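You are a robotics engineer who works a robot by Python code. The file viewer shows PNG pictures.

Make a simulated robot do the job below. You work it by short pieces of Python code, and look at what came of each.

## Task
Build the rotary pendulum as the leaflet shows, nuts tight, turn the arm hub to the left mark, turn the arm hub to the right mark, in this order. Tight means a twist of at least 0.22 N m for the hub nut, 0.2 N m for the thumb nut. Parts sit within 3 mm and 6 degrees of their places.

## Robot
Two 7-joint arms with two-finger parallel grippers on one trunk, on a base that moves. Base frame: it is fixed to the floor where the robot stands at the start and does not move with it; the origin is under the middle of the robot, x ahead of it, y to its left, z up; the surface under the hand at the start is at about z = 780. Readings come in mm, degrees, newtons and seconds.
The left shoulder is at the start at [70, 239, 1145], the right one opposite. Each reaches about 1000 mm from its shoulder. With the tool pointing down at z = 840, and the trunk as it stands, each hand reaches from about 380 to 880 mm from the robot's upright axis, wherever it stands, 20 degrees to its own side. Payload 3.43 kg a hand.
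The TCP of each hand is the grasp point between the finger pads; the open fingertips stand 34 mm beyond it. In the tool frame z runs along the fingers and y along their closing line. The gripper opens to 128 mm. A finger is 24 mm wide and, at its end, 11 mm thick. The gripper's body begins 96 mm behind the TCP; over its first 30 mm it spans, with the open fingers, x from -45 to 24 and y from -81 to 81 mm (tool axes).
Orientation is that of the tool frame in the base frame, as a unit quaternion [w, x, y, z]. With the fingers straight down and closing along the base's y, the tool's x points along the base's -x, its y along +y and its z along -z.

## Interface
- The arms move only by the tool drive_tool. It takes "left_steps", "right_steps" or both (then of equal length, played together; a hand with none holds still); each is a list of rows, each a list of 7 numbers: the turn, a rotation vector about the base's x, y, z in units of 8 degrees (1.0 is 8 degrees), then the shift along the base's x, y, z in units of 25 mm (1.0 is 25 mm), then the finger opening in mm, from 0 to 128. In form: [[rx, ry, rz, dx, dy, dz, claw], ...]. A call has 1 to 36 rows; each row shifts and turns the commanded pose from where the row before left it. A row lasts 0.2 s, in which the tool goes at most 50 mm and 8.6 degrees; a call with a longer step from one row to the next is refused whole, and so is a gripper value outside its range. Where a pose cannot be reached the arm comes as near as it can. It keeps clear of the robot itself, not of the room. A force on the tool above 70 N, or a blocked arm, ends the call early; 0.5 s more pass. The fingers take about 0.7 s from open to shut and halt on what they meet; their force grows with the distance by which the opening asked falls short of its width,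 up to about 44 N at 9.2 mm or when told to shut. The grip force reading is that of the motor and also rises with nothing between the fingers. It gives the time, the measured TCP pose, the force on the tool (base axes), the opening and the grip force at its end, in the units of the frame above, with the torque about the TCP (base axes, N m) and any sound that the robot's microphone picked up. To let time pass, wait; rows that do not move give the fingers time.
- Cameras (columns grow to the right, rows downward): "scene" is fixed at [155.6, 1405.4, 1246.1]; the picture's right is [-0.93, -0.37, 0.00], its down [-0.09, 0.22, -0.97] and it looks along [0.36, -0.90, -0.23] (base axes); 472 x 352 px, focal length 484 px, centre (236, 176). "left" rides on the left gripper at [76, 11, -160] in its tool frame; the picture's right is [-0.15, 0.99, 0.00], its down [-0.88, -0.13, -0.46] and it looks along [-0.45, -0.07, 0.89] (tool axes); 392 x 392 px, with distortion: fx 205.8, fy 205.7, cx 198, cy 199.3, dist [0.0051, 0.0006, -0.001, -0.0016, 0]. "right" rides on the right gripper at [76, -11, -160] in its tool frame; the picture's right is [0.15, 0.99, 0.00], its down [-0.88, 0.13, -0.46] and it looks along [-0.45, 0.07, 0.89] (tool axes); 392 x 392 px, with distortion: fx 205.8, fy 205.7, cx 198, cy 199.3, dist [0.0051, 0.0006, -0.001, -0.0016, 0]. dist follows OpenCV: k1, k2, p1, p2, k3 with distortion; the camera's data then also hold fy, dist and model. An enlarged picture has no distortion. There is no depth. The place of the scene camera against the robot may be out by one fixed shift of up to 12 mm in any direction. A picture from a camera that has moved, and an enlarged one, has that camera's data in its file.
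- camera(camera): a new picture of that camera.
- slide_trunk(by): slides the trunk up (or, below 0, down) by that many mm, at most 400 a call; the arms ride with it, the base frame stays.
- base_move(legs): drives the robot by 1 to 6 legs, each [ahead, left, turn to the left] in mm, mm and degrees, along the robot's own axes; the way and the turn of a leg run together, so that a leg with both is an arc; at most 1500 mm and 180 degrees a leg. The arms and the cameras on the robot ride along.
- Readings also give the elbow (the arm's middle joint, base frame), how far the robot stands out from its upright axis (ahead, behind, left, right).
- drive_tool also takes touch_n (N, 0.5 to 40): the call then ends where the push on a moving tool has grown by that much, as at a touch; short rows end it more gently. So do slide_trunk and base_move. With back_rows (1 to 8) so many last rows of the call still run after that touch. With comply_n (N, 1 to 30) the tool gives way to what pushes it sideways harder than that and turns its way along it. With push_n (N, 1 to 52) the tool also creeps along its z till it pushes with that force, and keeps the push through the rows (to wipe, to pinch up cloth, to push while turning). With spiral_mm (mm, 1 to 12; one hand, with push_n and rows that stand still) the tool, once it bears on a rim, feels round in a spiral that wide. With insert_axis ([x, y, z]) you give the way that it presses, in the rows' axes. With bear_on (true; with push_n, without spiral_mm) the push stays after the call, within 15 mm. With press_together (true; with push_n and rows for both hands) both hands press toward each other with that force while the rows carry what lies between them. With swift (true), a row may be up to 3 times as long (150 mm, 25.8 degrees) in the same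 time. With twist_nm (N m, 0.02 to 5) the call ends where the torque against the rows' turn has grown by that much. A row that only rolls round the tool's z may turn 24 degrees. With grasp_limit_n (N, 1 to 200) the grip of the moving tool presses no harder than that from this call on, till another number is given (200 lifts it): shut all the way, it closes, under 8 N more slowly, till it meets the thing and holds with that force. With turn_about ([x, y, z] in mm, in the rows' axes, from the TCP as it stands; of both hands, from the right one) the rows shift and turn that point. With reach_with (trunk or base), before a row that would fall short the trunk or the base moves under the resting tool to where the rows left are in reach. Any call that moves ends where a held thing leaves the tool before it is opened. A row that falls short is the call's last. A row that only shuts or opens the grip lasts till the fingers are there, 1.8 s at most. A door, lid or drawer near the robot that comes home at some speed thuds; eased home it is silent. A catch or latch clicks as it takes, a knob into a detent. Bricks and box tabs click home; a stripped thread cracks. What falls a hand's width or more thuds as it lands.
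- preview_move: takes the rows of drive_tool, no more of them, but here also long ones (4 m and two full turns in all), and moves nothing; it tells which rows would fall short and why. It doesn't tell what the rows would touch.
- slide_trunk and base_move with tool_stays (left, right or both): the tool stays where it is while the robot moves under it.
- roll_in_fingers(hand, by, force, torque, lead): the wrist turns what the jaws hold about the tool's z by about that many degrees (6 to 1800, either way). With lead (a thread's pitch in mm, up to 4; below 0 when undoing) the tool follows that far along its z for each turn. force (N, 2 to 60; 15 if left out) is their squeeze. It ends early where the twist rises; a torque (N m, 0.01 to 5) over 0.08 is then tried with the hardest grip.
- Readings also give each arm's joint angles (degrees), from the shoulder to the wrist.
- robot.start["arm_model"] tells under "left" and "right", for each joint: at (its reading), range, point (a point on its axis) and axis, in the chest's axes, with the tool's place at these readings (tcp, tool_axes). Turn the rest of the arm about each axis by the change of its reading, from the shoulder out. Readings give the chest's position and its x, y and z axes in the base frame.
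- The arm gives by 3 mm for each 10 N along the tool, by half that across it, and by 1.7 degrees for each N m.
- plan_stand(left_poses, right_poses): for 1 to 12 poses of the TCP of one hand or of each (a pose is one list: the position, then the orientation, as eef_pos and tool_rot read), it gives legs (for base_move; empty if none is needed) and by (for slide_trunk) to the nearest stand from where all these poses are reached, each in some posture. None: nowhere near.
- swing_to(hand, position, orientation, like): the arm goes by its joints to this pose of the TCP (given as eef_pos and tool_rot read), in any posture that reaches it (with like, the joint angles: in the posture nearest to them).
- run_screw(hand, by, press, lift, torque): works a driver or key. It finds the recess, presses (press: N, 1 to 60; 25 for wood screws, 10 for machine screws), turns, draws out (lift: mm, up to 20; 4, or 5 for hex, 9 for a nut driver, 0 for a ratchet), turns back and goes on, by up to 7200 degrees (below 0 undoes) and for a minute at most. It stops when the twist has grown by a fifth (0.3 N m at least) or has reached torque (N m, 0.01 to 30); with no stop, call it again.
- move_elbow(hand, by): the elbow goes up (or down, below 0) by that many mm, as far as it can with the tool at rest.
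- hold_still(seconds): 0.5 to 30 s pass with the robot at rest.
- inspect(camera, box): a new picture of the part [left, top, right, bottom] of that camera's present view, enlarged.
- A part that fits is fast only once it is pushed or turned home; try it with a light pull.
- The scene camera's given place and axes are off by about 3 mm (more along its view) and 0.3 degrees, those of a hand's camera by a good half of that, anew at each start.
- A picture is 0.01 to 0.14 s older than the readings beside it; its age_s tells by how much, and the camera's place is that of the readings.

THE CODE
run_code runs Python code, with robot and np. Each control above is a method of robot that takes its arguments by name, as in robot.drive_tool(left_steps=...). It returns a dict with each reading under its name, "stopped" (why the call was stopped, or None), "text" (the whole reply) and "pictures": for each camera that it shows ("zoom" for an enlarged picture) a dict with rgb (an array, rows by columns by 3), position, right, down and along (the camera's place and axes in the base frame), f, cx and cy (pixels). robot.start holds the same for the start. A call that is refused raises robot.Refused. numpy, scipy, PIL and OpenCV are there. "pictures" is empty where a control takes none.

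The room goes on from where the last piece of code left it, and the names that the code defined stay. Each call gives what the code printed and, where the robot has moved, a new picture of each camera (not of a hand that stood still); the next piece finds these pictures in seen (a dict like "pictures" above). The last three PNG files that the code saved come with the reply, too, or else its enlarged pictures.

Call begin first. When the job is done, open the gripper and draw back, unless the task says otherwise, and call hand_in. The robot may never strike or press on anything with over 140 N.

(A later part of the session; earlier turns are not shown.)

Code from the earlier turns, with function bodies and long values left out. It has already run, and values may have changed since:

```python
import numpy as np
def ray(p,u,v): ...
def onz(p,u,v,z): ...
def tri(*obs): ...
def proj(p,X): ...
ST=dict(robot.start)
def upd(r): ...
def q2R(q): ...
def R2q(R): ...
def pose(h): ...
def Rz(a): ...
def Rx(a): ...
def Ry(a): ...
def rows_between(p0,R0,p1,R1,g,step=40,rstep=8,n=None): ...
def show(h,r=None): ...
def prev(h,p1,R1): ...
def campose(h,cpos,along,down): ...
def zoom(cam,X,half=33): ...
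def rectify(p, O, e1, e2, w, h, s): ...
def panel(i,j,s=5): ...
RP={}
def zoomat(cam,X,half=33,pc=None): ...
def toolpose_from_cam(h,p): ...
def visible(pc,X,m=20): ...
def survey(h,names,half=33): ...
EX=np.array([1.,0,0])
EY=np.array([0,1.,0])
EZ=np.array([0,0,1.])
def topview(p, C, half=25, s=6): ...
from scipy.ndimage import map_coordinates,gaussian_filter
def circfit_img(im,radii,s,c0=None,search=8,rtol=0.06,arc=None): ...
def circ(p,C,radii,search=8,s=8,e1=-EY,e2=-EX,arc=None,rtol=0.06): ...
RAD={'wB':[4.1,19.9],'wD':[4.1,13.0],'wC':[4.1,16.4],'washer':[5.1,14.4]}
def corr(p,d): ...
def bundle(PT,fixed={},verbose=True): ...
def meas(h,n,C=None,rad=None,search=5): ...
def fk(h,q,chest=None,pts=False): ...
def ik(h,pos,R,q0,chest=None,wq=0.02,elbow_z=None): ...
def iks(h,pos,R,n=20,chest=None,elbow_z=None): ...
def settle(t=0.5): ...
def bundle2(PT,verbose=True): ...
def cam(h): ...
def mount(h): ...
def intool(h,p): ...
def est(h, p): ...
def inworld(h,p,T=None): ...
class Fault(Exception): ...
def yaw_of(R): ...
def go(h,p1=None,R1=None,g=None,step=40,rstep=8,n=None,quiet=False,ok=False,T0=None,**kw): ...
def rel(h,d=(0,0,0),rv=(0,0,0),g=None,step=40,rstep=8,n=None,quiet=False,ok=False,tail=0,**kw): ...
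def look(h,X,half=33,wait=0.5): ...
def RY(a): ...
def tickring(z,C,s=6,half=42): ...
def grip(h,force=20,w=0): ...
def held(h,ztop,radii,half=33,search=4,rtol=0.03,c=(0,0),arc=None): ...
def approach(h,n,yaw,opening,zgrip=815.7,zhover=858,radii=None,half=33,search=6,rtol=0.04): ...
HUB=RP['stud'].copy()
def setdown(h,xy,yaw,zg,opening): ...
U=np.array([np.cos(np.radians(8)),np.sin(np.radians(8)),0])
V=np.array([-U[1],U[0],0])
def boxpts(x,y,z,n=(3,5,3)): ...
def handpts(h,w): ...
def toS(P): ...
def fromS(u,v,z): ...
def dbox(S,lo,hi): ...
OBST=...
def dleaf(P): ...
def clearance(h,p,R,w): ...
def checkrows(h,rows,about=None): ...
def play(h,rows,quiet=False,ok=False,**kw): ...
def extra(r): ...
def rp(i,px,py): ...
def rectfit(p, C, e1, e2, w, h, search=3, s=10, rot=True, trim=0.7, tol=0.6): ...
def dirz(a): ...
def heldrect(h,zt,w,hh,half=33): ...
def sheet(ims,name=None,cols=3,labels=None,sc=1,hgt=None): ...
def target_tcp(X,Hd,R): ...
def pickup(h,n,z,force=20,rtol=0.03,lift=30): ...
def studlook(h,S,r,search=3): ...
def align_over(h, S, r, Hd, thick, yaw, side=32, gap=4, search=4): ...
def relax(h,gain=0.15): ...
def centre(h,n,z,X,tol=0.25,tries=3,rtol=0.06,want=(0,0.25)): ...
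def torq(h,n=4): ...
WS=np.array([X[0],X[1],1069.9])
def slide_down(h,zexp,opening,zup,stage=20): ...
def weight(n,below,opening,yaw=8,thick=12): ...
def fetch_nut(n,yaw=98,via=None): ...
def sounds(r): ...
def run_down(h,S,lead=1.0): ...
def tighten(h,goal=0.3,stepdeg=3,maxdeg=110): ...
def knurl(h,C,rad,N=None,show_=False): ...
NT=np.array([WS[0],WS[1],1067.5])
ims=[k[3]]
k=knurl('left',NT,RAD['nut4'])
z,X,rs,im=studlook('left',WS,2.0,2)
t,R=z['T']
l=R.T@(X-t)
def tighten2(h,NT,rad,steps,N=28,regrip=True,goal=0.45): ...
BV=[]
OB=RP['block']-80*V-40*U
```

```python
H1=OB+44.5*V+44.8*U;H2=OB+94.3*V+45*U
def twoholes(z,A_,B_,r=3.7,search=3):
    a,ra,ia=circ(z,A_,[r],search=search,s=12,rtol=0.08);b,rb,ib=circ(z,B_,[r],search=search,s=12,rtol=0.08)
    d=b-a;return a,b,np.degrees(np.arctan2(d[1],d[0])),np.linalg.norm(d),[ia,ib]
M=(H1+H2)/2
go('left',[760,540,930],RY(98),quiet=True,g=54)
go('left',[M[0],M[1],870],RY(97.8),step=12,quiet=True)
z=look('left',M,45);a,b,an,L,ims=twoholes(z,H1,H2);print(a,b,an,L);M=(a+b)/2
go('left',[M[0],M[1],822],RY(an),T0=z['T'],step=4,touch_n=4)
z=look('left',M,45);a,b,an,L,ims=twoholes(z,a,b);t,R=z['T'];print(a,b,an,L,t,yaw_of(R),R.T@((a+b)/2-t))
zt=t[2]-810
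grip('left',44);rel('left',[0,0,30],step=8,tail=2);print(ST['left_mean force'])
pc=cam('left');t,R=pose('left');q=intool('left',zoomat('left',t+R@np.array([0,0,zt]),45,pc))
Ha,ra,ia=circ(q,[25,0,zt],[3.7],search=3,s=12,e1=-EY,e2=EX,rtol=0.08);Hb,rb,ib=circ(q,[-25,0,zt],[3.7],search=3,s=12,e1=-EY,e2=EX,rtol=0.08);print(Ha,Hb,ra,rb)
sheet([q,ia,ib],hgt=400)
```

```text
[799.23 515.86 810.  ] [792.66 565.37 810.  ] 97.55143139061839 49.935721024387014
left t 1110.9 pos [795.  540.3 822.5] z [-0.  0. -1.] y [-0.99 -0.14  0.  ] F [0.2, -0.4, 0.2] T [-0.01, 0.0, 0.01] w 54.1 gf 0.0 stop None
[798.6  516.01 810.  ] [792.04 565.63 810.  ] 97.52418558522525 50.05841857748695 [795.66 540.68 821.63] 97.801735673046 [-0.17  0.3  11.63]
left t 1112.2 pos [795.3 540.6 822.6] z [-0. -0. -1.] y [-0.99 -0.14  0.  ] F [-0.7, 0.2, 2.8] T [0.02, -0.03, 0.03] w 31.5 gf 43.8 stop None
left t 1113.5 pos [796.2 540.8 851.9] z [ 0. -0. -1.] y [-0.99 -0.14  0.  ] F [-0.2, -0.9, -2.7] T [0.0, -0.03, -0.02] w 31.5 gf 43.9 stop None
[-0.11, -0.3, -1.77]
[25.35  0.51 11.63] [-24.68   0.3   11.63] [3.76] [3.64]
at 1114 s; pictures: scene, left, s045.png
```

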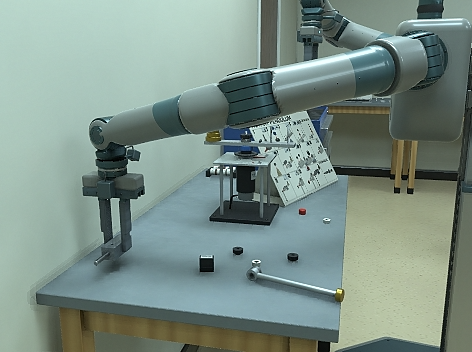

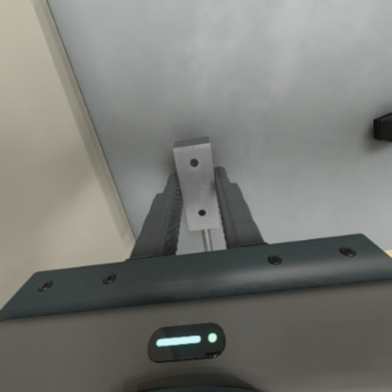

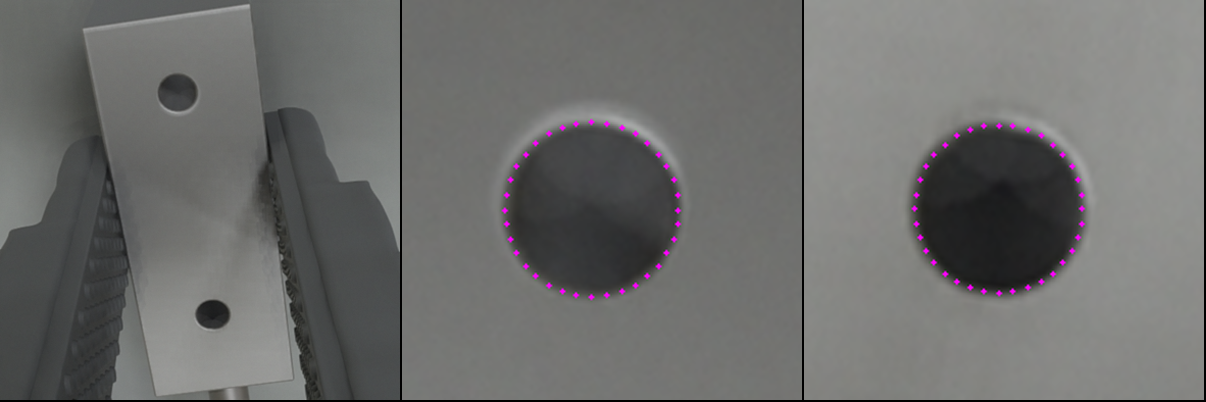

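```python
go('left',[770,520,950],RY(98),step=20,quiet=True)
go('left',[640,350,1130],RY(110),step=25,quiet=True)
go('left',[640,350,1130],RY(188),rstep=6,quiet=True)
go('left',fromS(-140,42,1125),RY(188),step=20,quiet=True)
go('left',fromS(-140,42,1101),RY(188),step=6,touch_n=5);print(ST['left_joint angles'])
S1=fromS(-75.3,0,1053.7);S2=fromS(-125.3,0,1053.7)
z=look('left',(S1+S2)/2,40)
a,b,an,L,ims=twoholes(z,S2,S1,r=2.0,search=3);t,R=z['T'];print(toS(a),toS(b),an,L,t,yaw_of(R),R[:2,2].round(3).tolist())
sheet([z]+ims,hgt=400)
```

```text
left t 1126.9 pos [ 509.6  106.3 1100. ] z [ 0.  0. -1.] y [ 0.14 -0.99 -0.  ] F [-0.1, -1.1, -2.8] T [-0.01, -0.03, 0.0] w 31.5 gf 44.4 stop None
[105.3, 32.2, -87.7, 136.3, -73.8, 87.9, 112.0]
[-125.93    0.14 1053.7 ] [ -76.01    0.14 1053.7 ] 7.993529796599521 49.92558086129087 [ 509.47  106.24 1099.76] -172.13587093940467 [0.001, 0.002]
at 1127 s; pictures: scene, left, s046.png
```

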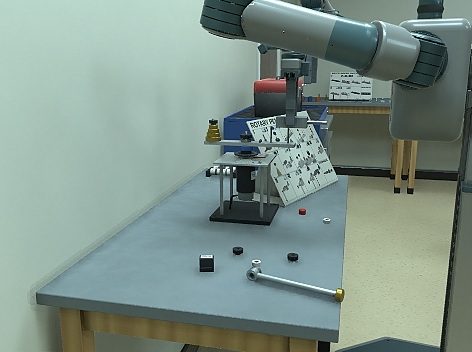

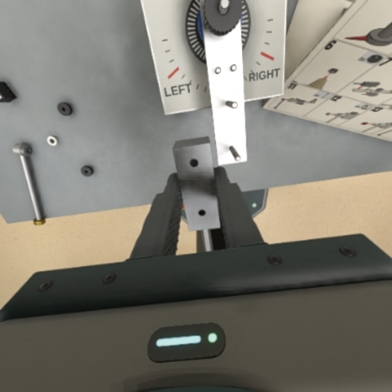

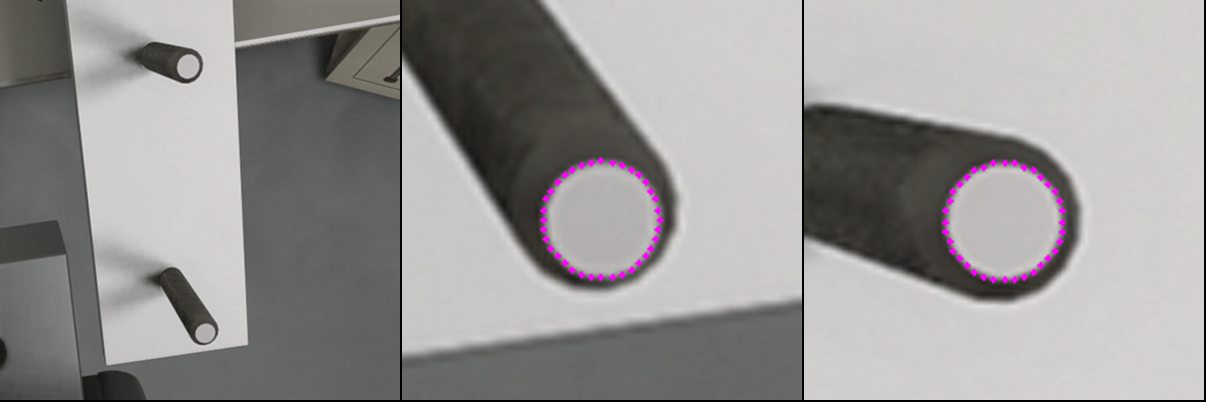

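```python
zh=look('left',HUB,33,0);Xh,rs,im=circ(zh,HUB,[2.97],search=3,s=12);print('hub',Xh)
Hm=(Ha+Hb)/2;dh=R@(Ha-Hb);da=an-np.degrees(np.arctan2(dh[1],dh[0]))
Sm=(a+b)/2;dd=Sm-(t+R@Hm);dd[2]=0;print(dd,da)
rel('left',dd,rv=[0,0,da],step=6,touch_n=4,quiet=True)
zh=look('left',HUB,33);Xh2,rs,im=circ(zh,HUB,[2.97],search=3,s=12);t2,R2=zh['T']
e=(Sm+Xh2-Xh)-(t2+R2@Hm);print('left over',e,yaw_of(R2),R2[:2,2].round(3).tolist(),t2)
if np.linalg.norm(e[:2])>0.4: rel('left',[e[0]*0.7,e[1]*0.7,0],quiet=True)
r=rel('left',[0,0,-14],step=0.8,touch_n=3,ok=True);settle();print(ST['left_mean force'])
zs=zoomat('scene',Sm,30)
sheet([zs],hgt=500)
```

```text
hub [ 651.3    82.85 1038.96]
[ 42.87 -37.33   0.  ] 0.3720545906821666
left over [  1.07  -0.42 -34.03] -171.72240801031776 [-0.002, 0.002] [ 550.96   67.92 1099.36]
left t 1135.4 pos [ 552.1   67.9 1085.8] z [-0.  0. -1.] y [ 0.14 -0.99 -0.  ] F [1.1, -0.1, -1.0] T [-0.01, 0.0, 0.05] w 31.5 gf 43.6 stop None
[0.32, -0.22, -2.16]
at 1136 s; pictures: scene, left, s047.png
```

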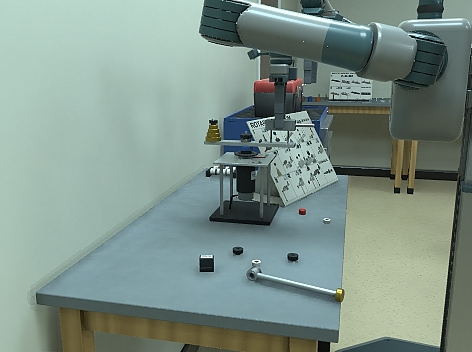

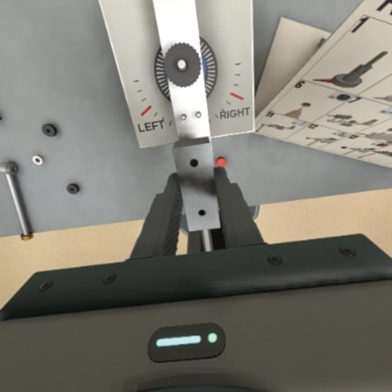

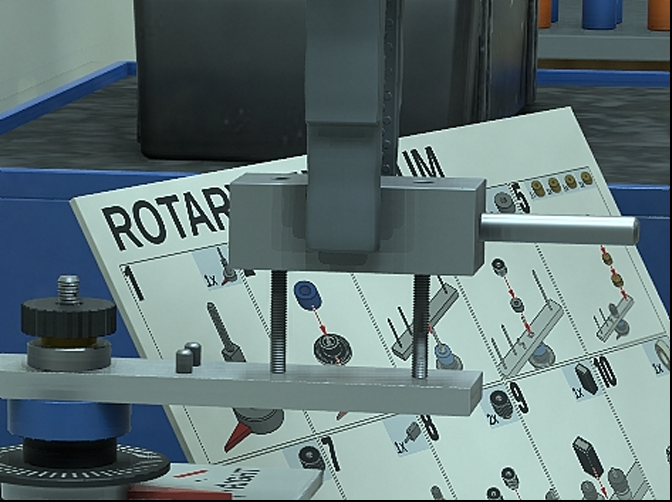

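```python
slide_down('left',1006.3+41.6,54,1120,stage=17)
OBST['block']=((-198,-16,1000),(-60,16,1055))
z=look('left',(S1+S2)/2,40)
a,b,an,L,ims=twoholes(z,S2,S1,r=2.0,search=3);print(toS(a),toS(b),an,L);S2=a;S1=b
z0=z
go('left',[600,300,1135],RY(150),g=46,step=25,quiet=True)
Hd,im0=fetch_nut('nut2',98,via=[600,300,1125])
z1,X,im1=align_over('left',S1,2.0,Hd,14,98,side=28)
r=rel('left',[0,0,-22],step=0.7,touch_n=3,ok=True)
z=look('left',S1,33);t,R=z['T'];print(t,'nut bottom',t[2]-Hd[2]-14,ST['left_mean force'],ST['left_joint angles'],R[:2,2].round(3).tolist())
zs=zoomat('scene',S1-[0,0,20],30)
sheet([z0,z1,z,zs],hgt=400,cols=4)
```

```text
z 1068.2 [0.03, -0.15, -2.12] None
  z 1053.7 [-0.36, -0.2, -2.45] None
  seat at 1046.1 expected 1047.9 [0.03, -0.52, -0.55] touch
[-125.32   -0.17 1053.7 ] [ -75.36   -0.17 1053.7 ] 8.003982929760445 49.956654913480286
nut2 hover [561.09 381.74 794.  ] [ 3.99 12.52] [561.65 384.12 858.48]
nut2 near [561.67 381.58 794.  ] [ 4.01 12.45] [561.41 381.08 832.93]
nut2 down [560.86 382.06 794.  ] [ 4.02 12.48] [561.51 382.41 817.3 ] in tool [ 0.26  0.66 23.3 ]
  centre [-0.58 -0.2  23.61] 817.6130318208017
  centre [ 0.36  0.45 22.87] 816.8662450240159
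  centre [ 0.47  0.44 22.77] 816.7646897885127
nut2 held [ 0.27  0.34 22.79] [ 4.05 12.52] w 25.0 F [-0.16, 0.25, -0.07]
stud [ 577.06   72.62 1053.7 ] [2.] tcp [ 574.31  102.11 1094.69] tilt [-0.003, 0.009]
left t 1182.7 pos [ 576.9   71.6 1077.7] z [-0.    0.01 -1.  ] y [-0.99 -0.15  0.  ] F [-0.7, -0.9, -0.4] T [0.01, 0.0, 0.01] w 25.0 gf 17.1 stop stopped in row 28 (left hand): the force on the tool changed by as much as was asked; the commanded pose now lies on the row's line, as far along as the tool got
[ 577.55   71.86 1076.89] nut bottom 1040.0978874554914 [-0.24, -0.1, -0.8] [92.5, 27.1, -81.1, 124.1, -82.6, 97.4, 16.0] [-0.001, 0.007]
at 1183 s; pictures: scene, left, s048.png
```

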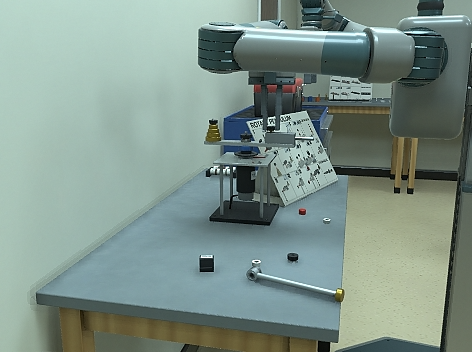

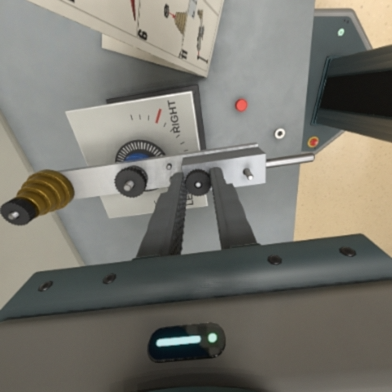

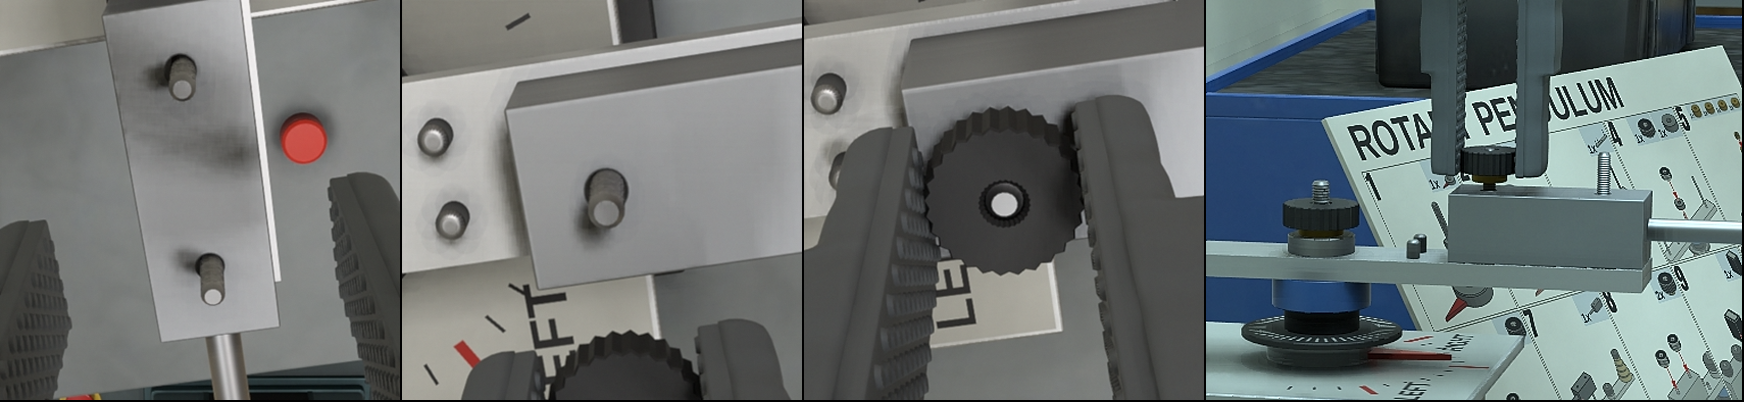

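```python
def run_down(h,S,lead=1.0):
    rel(h,relax(h,0.2),quiet=True)
    j7=ST[h+'_joint angles'][6];a=min(140,j7+160)
    r=rel(h,rv=[0,0,-a],rstep=7,push_n=3,twist_nm=0.15,ok=True,quiet=True);settle()
    print('started',a,pose(h)[0],ST[h+'_mean force'],ST[h+'_torque'],r['stopped'])
    rel(h,relax(h,0.2),quiet=True)
    r=upd(robot.roll_in_fingers(hand=h,by=720,force=15,lead=lead));print(sounds(r),pose(h)[0])
    if r['fingers rolled']>710:
        z,X,rs,im=studlook(h,S,2.0,2.5);t,R=z['T'];l=R.T@(X-t);print('  stud in tool',l)
        d=R@np.array([l[0],l[1]-0.3,0]);d[2]=(S[2]+22.5)-t[2];rel(h,d,quiet=True)
        r=upd(robot.roll_in_fingers(hand=h,by=1080,force=15,lead=lead));print(sounds(r),pose(h)[0])
    return r
def finish_nut(h,S,steps=[3]*8):
    j7=ST[h+'_joint angles'][6]
    if j7<-60: rel(h,rv=[0,0,90],quiet=True)
    z,X,rs,im=studlook(h,S,2.0,2.5);t,R=z['T'];l=R.T@(X-t);print('  stud in tool',l,t,ST[h+'_joint angles'])
    d=R@np.array([l[0],l[1]-0.3,0]);d[2]=(S[2]+19.2)-t[2];rel(h,d,quiet=True)
    tighten2(h,np.array([X[0],X[1],S[2]-3.4]),RAD['nut4'],steps,goal=0.5)
r=run_down('left',S1)
finish_nut('left',S1,[3]*10)
zs=zoomat('scene',S1-[0,0,20],30)
sheet([zs],hgt=450)
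```

```text
started 140 [ 577.1   71.6 1077.2] [-2.36, -0.65, 2.6] [0.0, 0.0, 0.02] None
['fingers rolled: 720.0', 'strokes: 5'] [ 577.6   72.8 1075.5]
  stud in tool [-0.26  0.44 21.2 ]
['fingers rolled: 625.0', 'strokes: 8', 'stopped: it turns too hard, or the strokes slip, at about 0.33 N m'] [ 575.8   75.8 1075.3]
  stud in tool [ 3.17 -1.22 20.98] [ 576.5    75.89 1074.69] [80.5, 24.8, -66.9, 124.8, -86.6, 110.8, -29.8]
grip 41.9 24.2
wrist 3 nut 3.6 T 0.25 0.16 yaw 48.8 [-0.75, 3.06, -0.16] [] 
wrist 6 nut 7.0 T 0.28 0.12 yaw 45.9 [-1.11, 2.19, -0.38] [] 
wrist 9 nut 4.0 T 0.26 0.16 yaw 42.9 [-2.13, 2.61, 0.65] [] 
wrist 12 nut 0.2 T 0.32 0.16 yaw 39.9 [-2.21, 2.8, -0.1] [] 
wrist 15 nut -3.4 T 0.32 0.16 yaw 36.8 [-4.19, 1.87, 0.32] [] 
wrist 18 nut -0.5 T 0.41 0.16 yaw 33.9 [-3.59, 2.46, 0.45] [] 
wrist 21 nut 2.5 T 0.29 0.16 yaw 30.7 [-2.02, 2.43, 0.2] [] 
wrist 24 nut 5.7 T 0.34 0.2 yaw 27.6 [-2.42, 3.87, 0.0] [] 
wrist 27 nut 7.6 T 0.37 0.2 yaw 25.0 [-2.74, 3.85, -0.16] [] 
wrist 30 nut 10.5 T 0.38 0.16 yaw 21.9 [-1.85, 2.53, 0.01] []
at 1325 s; pictures: scene, left, s049.png
```

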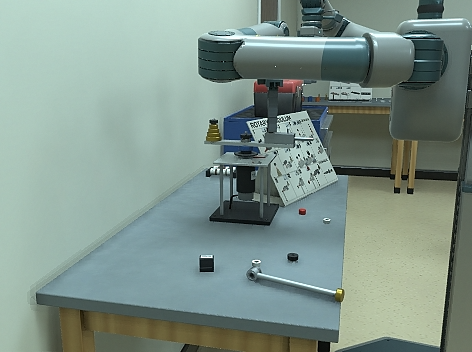

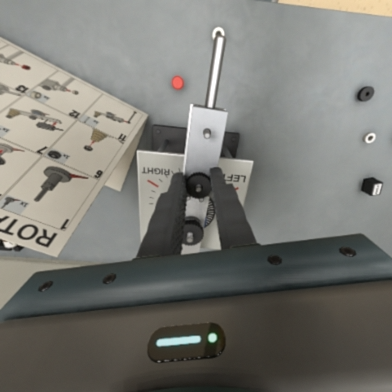

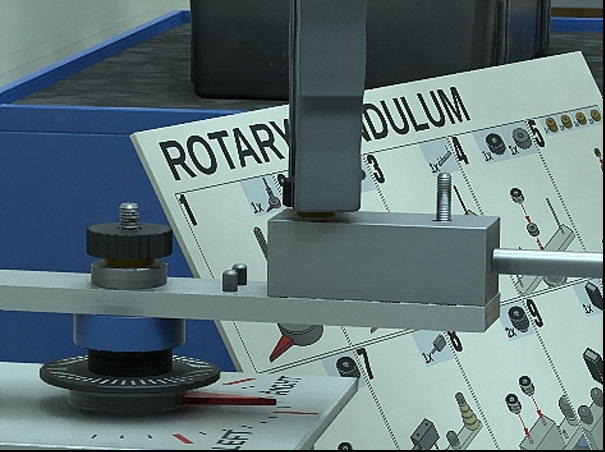

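```python
z0=look('left',S1,33)
rel('left',g=42,tail=1,quiet=True)
z=look('left',S1,33);t,R=z['T']
X,rs,im=circ(z,S1-[0,0,3.4],RAD['nut4'],search=6,rtol=0.05);print(X,rs,R.T@(X-t),toS(X),t,R[:2,2])
X2,rs2,im2=circ(z,[X[0],X[1],S1[2]],[2.0],search=1.5,s=14,rtol=0.08);print(X2,rs2)
sheet([z0,z,im,im2],hgt=420,cols=4)
```

```text
[ 578.26   75.73 1050.3 ] [ 3.96 12.33] [-3.02  1.6  23.8 ] [ -74.7     3.67 1050.3 ] [ 575.93   73.29 1074.11] [ 0.   -0.01]
[ 578.68   75.87 1053.7 ] [2.02]
at 1327 s; pictures: scene, left, s050.png
```

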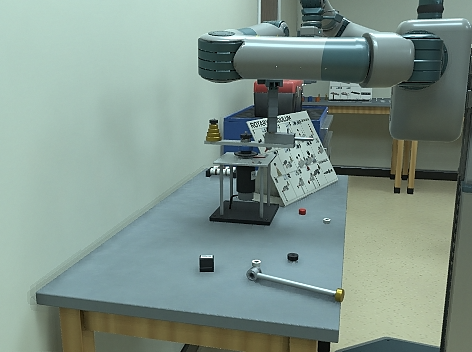

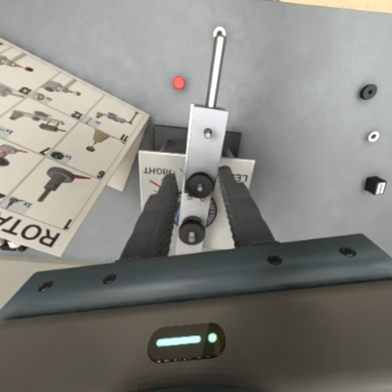

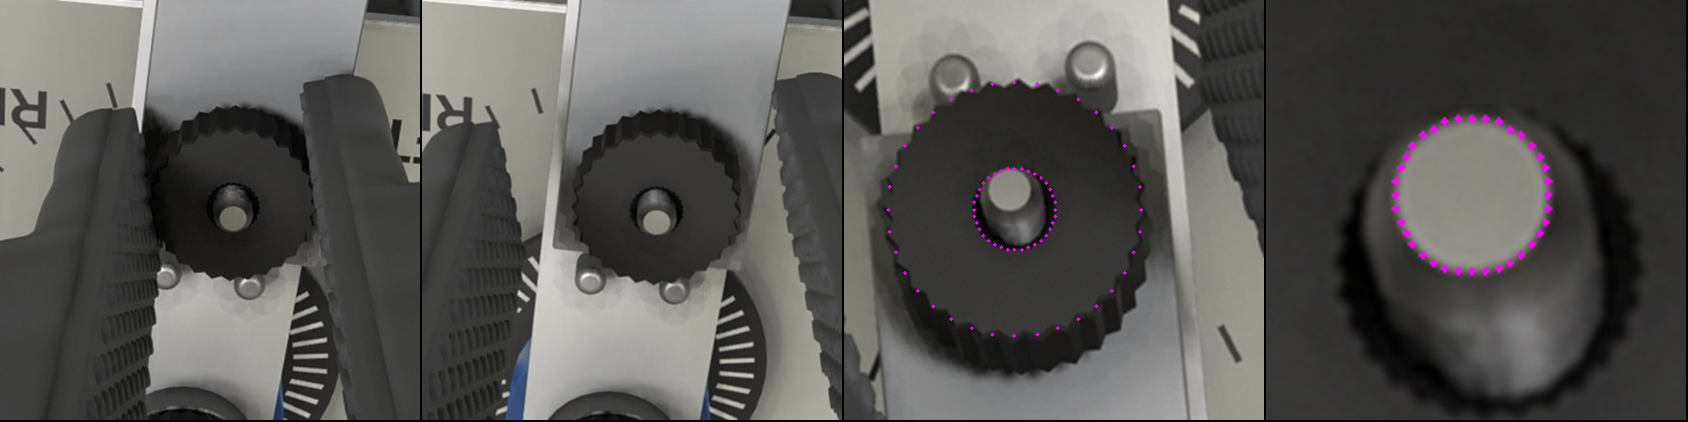

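```python
def nutlook(h,S,search=6):
    z=look(h,S,33);X,rs,im=circ(z,np.array([S[0],S[1],S[2]-3.8]),RAD['nut4'],search=search,rtol=0.05)
    X2,rs2,im2=circ(z,[X[0],X[1],S[2]],[2.0],search=1.5,s=14,rtol=0.08)
    return z,X2
def finish_nut(h,S,steps=[3]*8):
    j7=ST[h+'_joint angles'][6]
    if j7<-60: rel(h,rv=[0,0,90],quiet=True)
    for i in range(2):
        z,X=nutlook(h,S);t,R=z['T'];l=R.T@(X-t);print('  stud in tool',l,toS(X),ST[h+'_joint angles'])
        d=R@np.array([l[0],l[1]-0.3,0]);d[2]=(S[2]+19.6)-t[2]
        if np.linalg.norm(d)>0.5:rel(h,d,quiet=True)
    tighten2(h,np.array([X[0],X[1],S[2]-3.8]),RAD['nut4'],steps,goal=0.5)
    return X
S1=X2.copy()
S1=finish_nut('left',S1,[3]*10)
```

```text
stud in tool [-1.67 -2.75 20.18] [ -75.14    3.8  1053.7 ] [93.9, 27.5, -82.1, 124.6, -81.8, 96.0, 29.1]
  stud in tool [-0.13  0.64 20.08] [ -75.46    3.65 1053.7 ] [93.9, 27.9, -82.1, 124.3, -81.8, 96.1, 28.4]
grip 44.0 24.7
wrist 3 nut 2.8 T 0.32 0.12 yaw 108.8 [0.33, 1.3, 0.14] [] 
wrist 6 nut 4.5 T 0.32 0.12 yaw 105.6 [0.38, 1.2, 3.23] [] 
wrist 9 nut 5.7 T 0.35 0.18 yaw 102.9 [-0.23, 2.66, 2.5] [] 
wrist 12 nut 7.4 T 0.31 0.15 yaw 99.7 [-0.98, 1.86, 0.24] [] 
wrist 15 nut 8.3 T 0.31 0.14 yaw 96.8 [-0.79, 0.95, -0.24] [] 
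wrist 18 nut 8.6 T 0.26 0.15 yaw 93.9 [-1.1, 1.78, -0.36] [] 
wrist 21 nut 10.1 T 0.22 0.1 yaw 90.8 [-0.6, -0.25, 0.33] [] 
wrist 24 nut 9.0 T 0.24 0.11 yaw 87.9 [0.26, -0.16, 0.27] [] 
wrist 27 nut 11.5 T 0.29 0.16 yaw 84.8 [0.07, -0.13, 2.05] [] 
wrist 30 nut 10.5 T 0.36 0.12 yaw 81.9 [0.48, 0.22, 2.67] []
at 1351 s; pictures: scene, left, 1555_zoom.png, 1560_zoom.png, 1565_zoom.png
```

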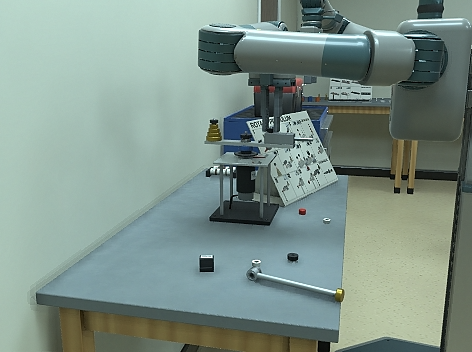

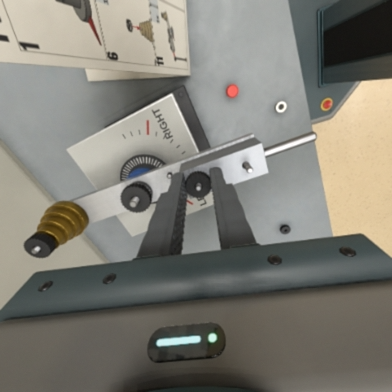

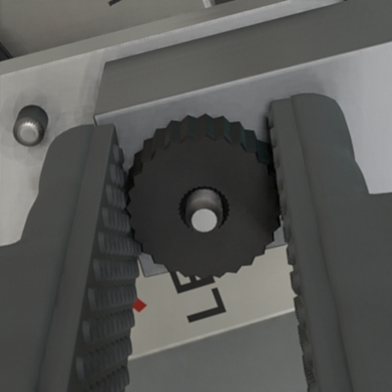

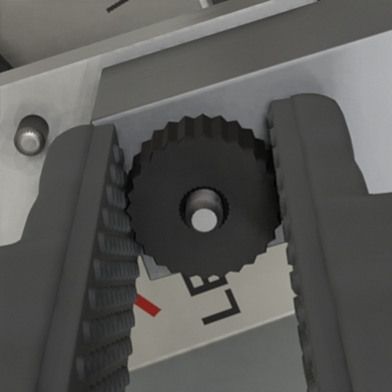

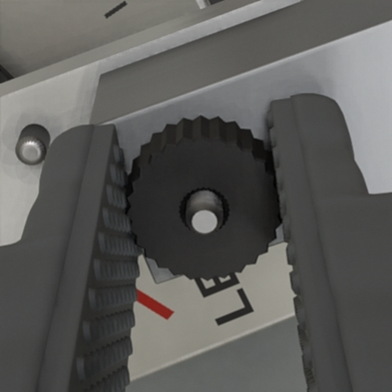

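```python
def knurl(h,C,rad,N=28):
    z,X=None,None
    z=look(h,C,33,0);X,rs,im=circ(z,C,rad,search=5,rtol=0.04)
    s=12;half=rad[1]+3;im2=topview(z,X,half,s);g=np.sqrt(im2.mean(-1).astype(float))
    th=np.radians(np.arange(0,360,0.5));t,R=z['T']
    back=np.degrees(np.arctan2(-R[1,0],-R[0,0]))
    w=np.clip(np.cos(th-np.radians(back))-0.6,0,None)
    prof=np.mean([map_coordinates(g,[(half-r_*np.cos(th))*s,(half-r_*np.sin(th))*s],order=1) for r_ in np.linspace(rs[1]-0.6,rs[1]+0.6,7)],0)
    prof=prof-gaussian_filter(prof,20,mode='wrap')
    F=(w*prof*np.exp(1j*N*th)).sum()
    return N,np.degrees(np.angle(F))/N,abs(F),im,yaw_of(R),X
def tighten3(h,NT,rad,n=20,sd=5,N=28,need=3):
    P_=360/N;k=knurl(h,NT,rad,N);ph=k[1];tot=0;nut=0;good=0
    for i in range(n):
        if ST[h+'_joint angles'][6]<-158:print('wrist at end');return False
        r=rel(h,rv=[0,0,-sd],n=3,quiet=True,twist_nm=0.7,ok=True);tot+=sd;tz=ST[h+'_torque'][2]
        T=torq(h,2);k=knurl(h,NT,rad,N);d_=(k[1]-ph+P_*0.7)%P_-P_*0.7;ph=k[1];nut-=d_;NT=k[5]
        print('wrist',tot,'nut',round(nut,1),'amp',round(k[2]),'T',tz,T[2].round(2),'v',toS(NT)[1].round(1),ST[h+'_mean force'],sounds(r),'STOP' if r['stopped'] else '')
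        good=good+1 if (abs(d_)<0.8 and T[2]>0.24) else 0
        if good>=need:return True
    return False
print(tighten3('left',S1-[0,0,3.8],RAD['nut4'],n=22))
```

```text
wrist 5 nut 3.1 amp 7 T 0.4 0.16 v 6.1 [-0.58, 0.16, 0.42] [] 
wrist 10 nut 0.2 amp 8 T 0.45 0.2 v 6.4 [-4.05, 1.07, -0.02] [] 
wrist 15 nut -0.3 amp 21 T 0.34 0.16 v 6.4 [-3.48, 0.59, 0.59] [] 
wrist 20 nut 1.7 amp 25 T 0.3 0.18 v 7.1 [-6.07, 0.36, 1.87] [] 
wrist 25 nut 3.0 amp 24 T 0.37 0.16 v 5.9 [-5.26, 1.4, 0.04] [] 
wrist 30 nut 4.2 amp 22 T 0.36 0.18 v 5.7 [-2.53, 1.15, -0.13] [] 
wrist 35 nut 6.0 amp 19 T 0.42 0.2 v 6.1 [-5.04, 3.23, 2.51] [] 
wrist 40 nut 9.2 amp 19 T 0.51 0.26 v 5.7 [-4.93, 3.31, 0.32] [] 
wrist 45 nut 13.4 amp 19 T 0.52 0.24 v 7.0 [-6.25, 2.03, -0.07] [] 
wrist 50 nut 16.7 amp 23 T 0.49 0.22 v 7.4 [-4.78, 2.37, 1.95] [] 
wrist 55 nut 19.2 amp 28 T 0.43 0.22 v 6.7 [-3.79, 3.08, 0.25] [] 
wrist 60 nut 19.8 amp 20 T 0.34 0.22 v 6.1 [-3.53, 4.39, 0.15] [] 
wrist 65 nut 21.3 amp 33 T 0.26 0.16 v 6.2 [-1.33, 2.78, 0.15] [] 
wrist 70 nut 21.9 amp 28 T 0.22 0.18 v 6.1 [-1.95, 3.45, -0.16] [] 
wrist 75 nut 22.5 amp 25 T 0.32 0.22 v 5.5 [-2.09, 3.44, -0.08] [] 
wrist 80 nut 24.3 amp 34 T 0.42 0.2 v 5.3 [-1.65, 3.69, -0.03] [] 
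wrist 85 nut 25.3 amp 19 T 0.3 0.2 v 4.4 [-0.93, 4.18, 0.25] [] 
wrist 90 nut 26.5 amp 29 T 0.34 0.24 v 4.5 [0.37, 4.41, 0.07] [] 
wrist 95 nut 28.0 amp 23 T 0.3 0.19 v 4.3 [-1.35, 2.32, 0.3] [] 
wrist 100 nut 28.8 amp 25 T 0.36 0.2 v 4.8 [1.64, 3.23, 0.3] [] 
wrist 105 nut 30.6 amp 29 T 0.44 0.28 v 5.2 [0.45, 5.09, -0.16] [] 
wrist 110 nut 32.3 amp 26 T 0.48 0.23 v 4.4 [0.75, 4.8, 0.04] [] 
False
at 1394 s; pictures: scene, left, 1668_zoom.png, 1673_zoom.png, 1678_zoom.png
```

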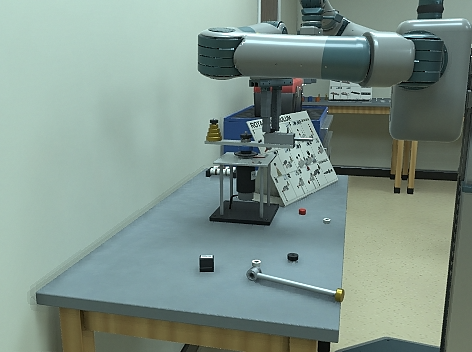

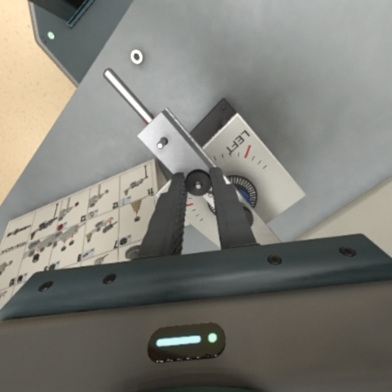

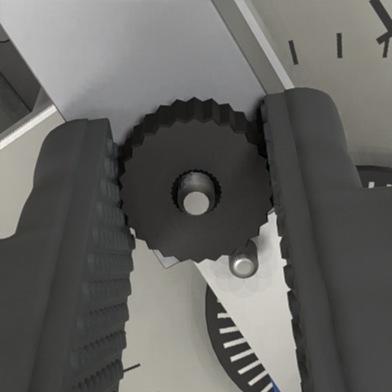

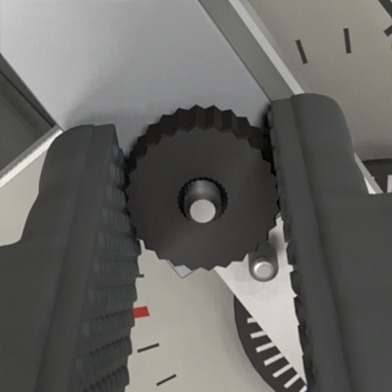

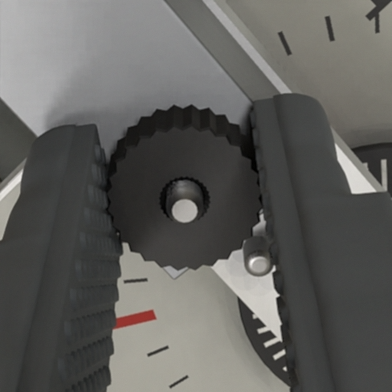

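```python
def regrip(h,S,rew=150):
    rel(h,g=40,tail=1,quiet=True)
    rew=min(rew,150-ST[h+'_joint angles'][6])
    if rew>5:rel(h,rv=[0,0,rew],quiet=True)
    for i in range(2):
        z,X=nutlook(h,S,8);t,R=z['T'];l=R.T@(X-t);print('  stud in tool',l,toS(X))
        d=R@np.array([l[0],l[1]-0.3,0]);d[2]=(S[2]+19.4)-t[2]
        if np.linalg.norm(d)>0.5:rel(h,d,quiet=True)
    rel(h,g=0,grasp_limit_n=200,tail=1,quiet=True);settle();rel(h,relax(h,0.15),quiet=True);settle()
    return X
S1=regrip('left',S1)
print(tighten3('left',S1-[0,0,3.8],RAD['nut4'],n=16))
```

```text
stud in tool [-1.14  0.02 19.22] [ -75.72    5.47 1053.7 ]
  stud in tool [ 0.24  0.2  18.74] [ -75.03    5.62 1053.7 ]
wrist 5 nut 1.5 amp 23 T 0.3 0.12 v 5.1 [0.43, 0.76, -0.29] [] 
wrist 10 nut 2.7 amp 25 T 0.23 0.1 v 5.8 [-0.33, 0.81, -0.19] [] 
wrist 15 nut 4.1 amp 24 T 0.41 0.22 v 6.1 [0.2, 0.01, 0.11] [] 
wrist 20 nut 5.8 amp 29 T 0.43 0.23 v 6.4 [-1.53, 1.63, -0.13] [] 
wrist 25 nut 7.7 amp 22 T 0.44 0.22 v 7.3 [-1.51, 1.57, 0.06] [] 
wrist 30 nut 9.6 amp 27 T 0.38 0.22 v 7.1 [-0.62, -0.11, 0.5] [] 
wrist 35 nut 10.7 amp 20 T 0.3 0.2 v 9.4 [-1.78, 1.14, 0.06] [] 
wrist 40 nut 11.3 amp 22 T 0.23 0.13 v 8.2 [-3.08, -0.44, 0.21] [] 
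wrist 45 nut 12.5 amp 11 T 0.27 0.18 v 8.1 [-3.98, 0.46, 0.45] [] 
wrist 50 nut 12.0 amp 19 T 0.43 0.26 v 8.7 [-4.36, 0.85, 0.22] [] 
wrist 55 nut 13.8 amp 30 T 0.42 0.2 v 8.4 [-5.95, -0.12, 0.31] [] 
wrist 60 nut 15.8 amp 28 T 0.36 0.25 v 9.2 [-6.61, 1.7, 0.1] [] 
wrist 65 nut 16.1 amp 24 T 0.34 0.26 v 9.4 [-7.51, 2.28, 0.05] [] 
wrist 70 nut 17.2 amp 25 T 0.37 0.22 v 9.1 [-7.86, 2.78, 0.18] [] 
wrist 75 nut 18.5 amp 24 T 0.41 0.25 v 8.4 [-7.11, 2.34, 0.22] [] 
wrist 80 nut 20.3 amp 19 T 0.51 0.34 v 9.0 [-8.47, 3.81, 0.62] [] 
False
at 1436 s; pictures: scene, left, 1765_zoom.png, 1770_zoom.png, 1775_zoom.png
```

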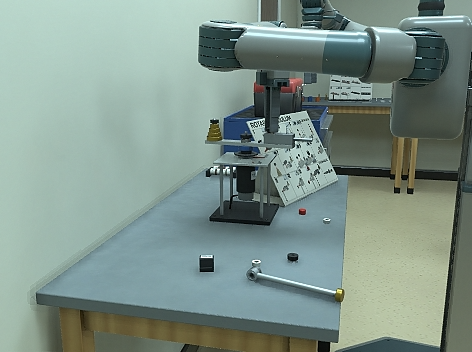

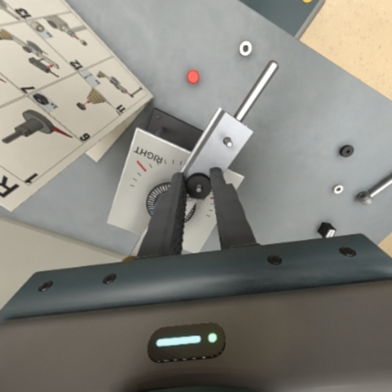

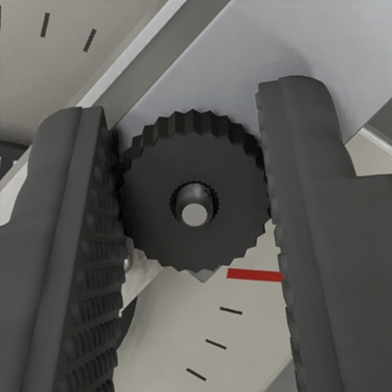

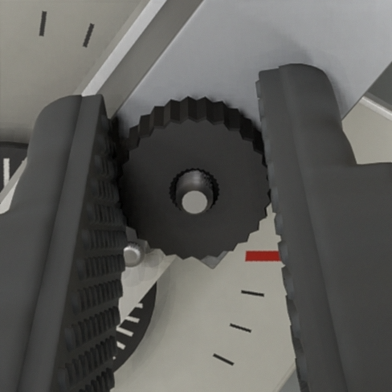

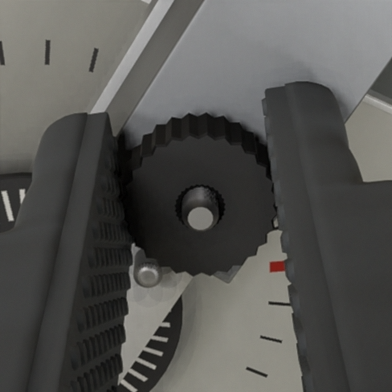

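```python
print(torq('left',4))
rel('left',g=42,tail=1,quiet=True)
rel('left',[0,0,20],step=6,quiet=True);rel('left',[0,0,30],step=15,quiet=True)
z,S1=nutlook('left',S1,8);s_=toS(S1);BA=8+np.degrees(np.arctan2(-s_[1],-s_[0]));print('bar heading',BA,s_)
def fromB(a,b,zz): return np.array([HUB[0],HUB[1],0])+a*dirz(BA)+b*dirz(BA+90)+zz*EZ
S2=fromB(-125.3,0,1053.7)
OBST['block']=((-198,-16,1000),(-60,45,1055));OBST['weights']=((70,-40,1000),(125,25,1072))
go('left',[560,300,1125],RY(98),g=46,step=25,quiet=True)
RP['nut1'][:2]=[426,371]
Hd,im0=fetch_nut('nut1',98,via=[540,300,1125])
z1,X,im1=align_over('left',S2,2.0,Hd,14,98,side=28);S2=np.array([X[0],X[1],1053.7])
r=rel('left',[0,0,-22],step=0.7,touch_n=3,ok=True)
z=look('left',S2,33);t,R=z['T'];print(t,'nut bottom',t[2]-Hd[2]-14,ST['left_mean force'],ST['left_joint angles'],R[:2,2].round(3).tolist())
zs=zoomat('scene',S2-[0,0,20],30)
sheet([z1,im1,z,zs],hgt=400,cols=4)
```

```text
[0.2  0.26 0.23]
bar heading 1.7117944149741753 [ -74.79    8.24 1053.7 ]
left t 1447.1 pos [ 485.3  335.2 1028.2] z [-0.01 -0.   -1.  ] y [-0.99 -0.14  0.01] F [0.2, 0.4, -0.1] T [-0.02, 0.02, 0.03] w 45.4 gf 0.1 stop None
  >> left hand out of reach, approached as far as the arm can: row 5 (row 5: joint 4 at its end (1 is at the shoulder); short by 31.0 mm and 0.0 degrees)
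[88.3, 73.8, -83.8, 144.4, -86.5, 93.2, -11.2]
Traceback (most recent call last):
  File "code90", line 11, in <module>
    Hd,im0=fetch_nut('nut1',98,via=[540,300,1125])
           ~~~~~~~~~^^^^^^^^^^^^^^^^^^^^^^^^^^^^^^
  File "code75", line 7, in fetch_nut
    go('left',[C[0],C[1],930],RY(yaw),step=30,quiet=True)
    ~~^^^^^^^^^^^^^^^^^^^^^^^^^^^^^^^^^^^^^^^^^^^^^^^^^^^
  File "code26", line 43, in go
    return play(h,rows_between(p0,R0,p1,R1,GR[h],step,rstep,n),quiet,ok,**kw)
  File "code44", line 50, in play
    show(h);extra(r);print(ST[h+'_joint angles']);raise Fault('move did not finish')
                                                  ^^^^^^^^^^^^^^^^^^^^^^^^^^^^^^^^^^
Fault: move did not finish
at 1447 s; pictures: scene, left, 1786_zoom.png
```

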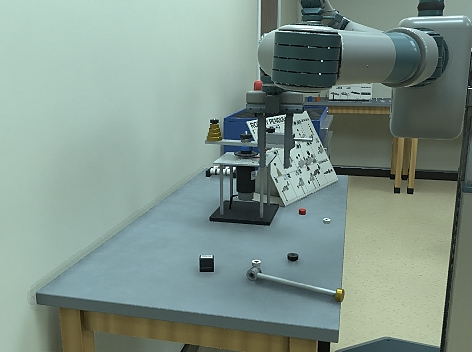

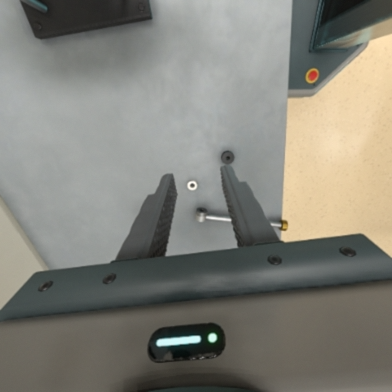

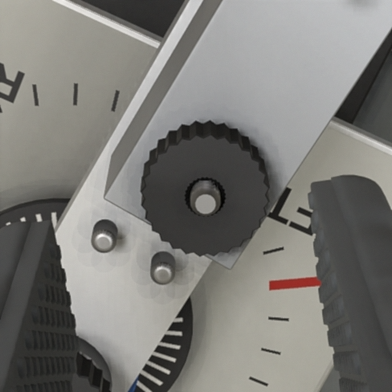

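```python
r=upd(robot.base_move(legs=[[-120,0,0]]));print(ST['robot x, y, heading'],ST['chest position'],r['stopped'])
go('left',[480,345,1060],RY(98),step=20,quiet=True)
Hd,im0=fetch_nut('nut1',98,via=[520,310,1125])
z1,X,im1=align_over('left',S2,2.0,Hd,14,98,side=28);S2=np.array([X[0],X[1],1053.7])
r=rel('left',[0,0,-22],step=0.7,touch_n=3,ok=True)
z=look('left',S2,33);t,R=z['T'];print(t,'nut bottom',t[2]-Hd[2]-14,ST['left_mean force'],ST['left_joint angles'],R[:2,2].round(3).tolist())
zs=zoomat('scene',S2-[0,0,20],30)
sheet([z1,im1,z,zs],hgt=400,cols=4)
```

```text
[2.6, 3.5, 0.1] [3.8, 1.3, 1245.9] None
nut1 hover [426.03 370.46 794.  ] [ 3.99 12.47] [425.39 369.82 857.63]
nut1 near [425.67 371.4  794.  ] [ 4.02 12.47] [425.12 371.17 834.88]
nut1 down [426.5  370.86 794.  ] [ 4.02 12.51] [426.48 371.19 815.96] in tool [ 0.33  0.04 21.96]
  centre [ 0.39  0.08 22.06] 816.062777718741
  centre [ 0.13  1.24 20.24] 814.2455427195533
  centre [-0.17  0.23 21.78] 815.7825425689691
nut1 held [-0.56  0.32 21.78] [ 3.89 12.41] w 24.5 F [-0.24, -0.16, 0.17]
stud [ 527.3    78.03 1053.7 ] [2.] tcp [ 523.58  105.73 1093.78] tilt [0.001, -0.0]
left t 1482.7 pos [ 527.4   78.  1075.9] z [ 0. -0. -1.] y [-0.99 -0.14 -0.  ] F [0.8, -0.6, 0.5] T [0.0, 0.0, -0.01] w 24.5 gf 16.7 stop stopped in row 31 (left hand): the force on the tool changed by as much as was asked; the commanded pose now lies on the row's line, as far along as the tool got
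[ 527.86   78.08 1075.43] nut bottom 1039.6492553649246 [0.74, 0.19, 0.14] [93.7, 27.7, -84.1, 112.7, -84.4, 95.6, 3.7] [0.002, -0.0]
at 1483 s; pictures: scene, right, left, s051.png
```

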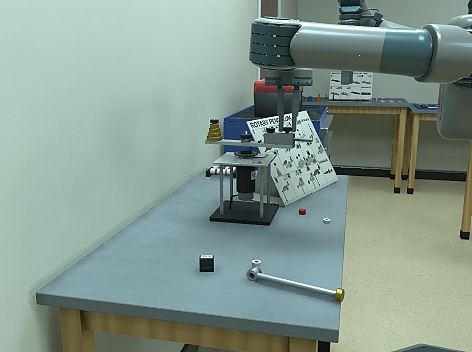

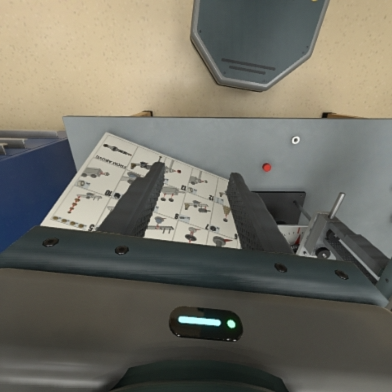

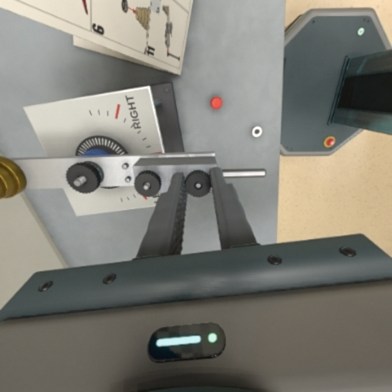

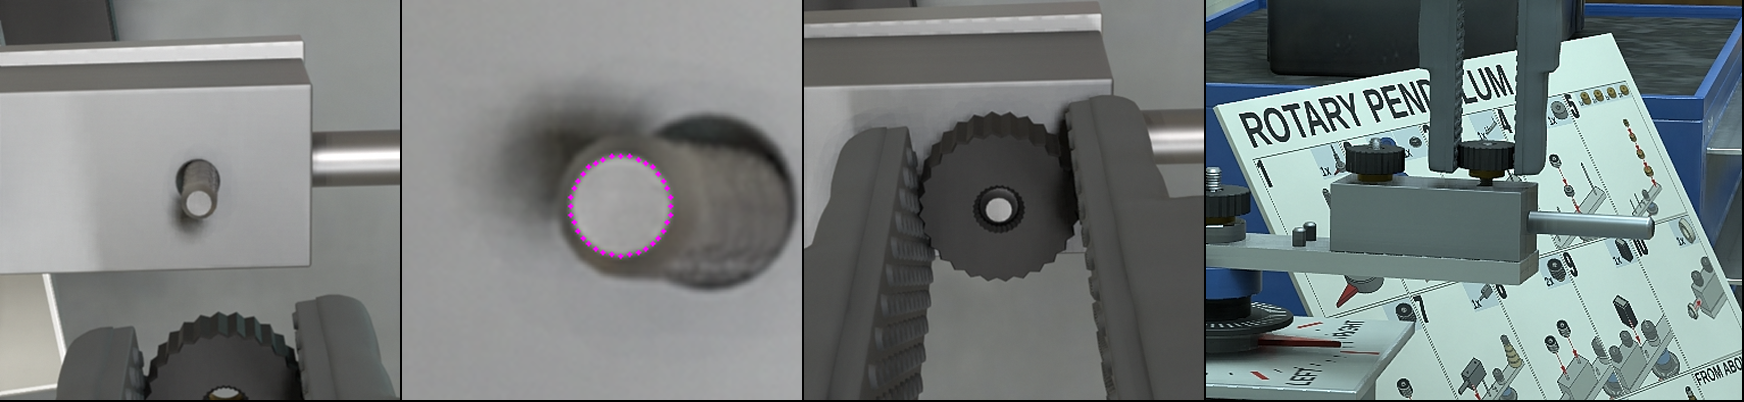

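```python
r=run_down('left',S2)
z,S2=nutlook('left',S2,8);print(toS(S2),z['T'][0],ST['left_joint angles'])
zs=zoomat('scene',S2-[0,0,20],30)
sheet([z,zs],hgt=450)
```

```text
started 140 [ 527.3   77.9 1075.4] [0.83, 0.11, 3.44] [-0.05, -0.02, -0.01] None
['fingers rolled: 720.0', 'strokes: 5'] [ 527.5   78.  1074.2]
  stud in tool [ 0.41  0.39 20.34]
['fingers rolled: 675.0', 'strokes: 7'] [ 527.3   78.9 1075.2]
[-125.16   14.71 1053.7 ] [ 527.76   79.41 1074.86] [83.0, 25.7, -71.1, 112.0, -89.3, 107.1, 25.7]
at 1598 s; pictures: scene, left, s052.png
```

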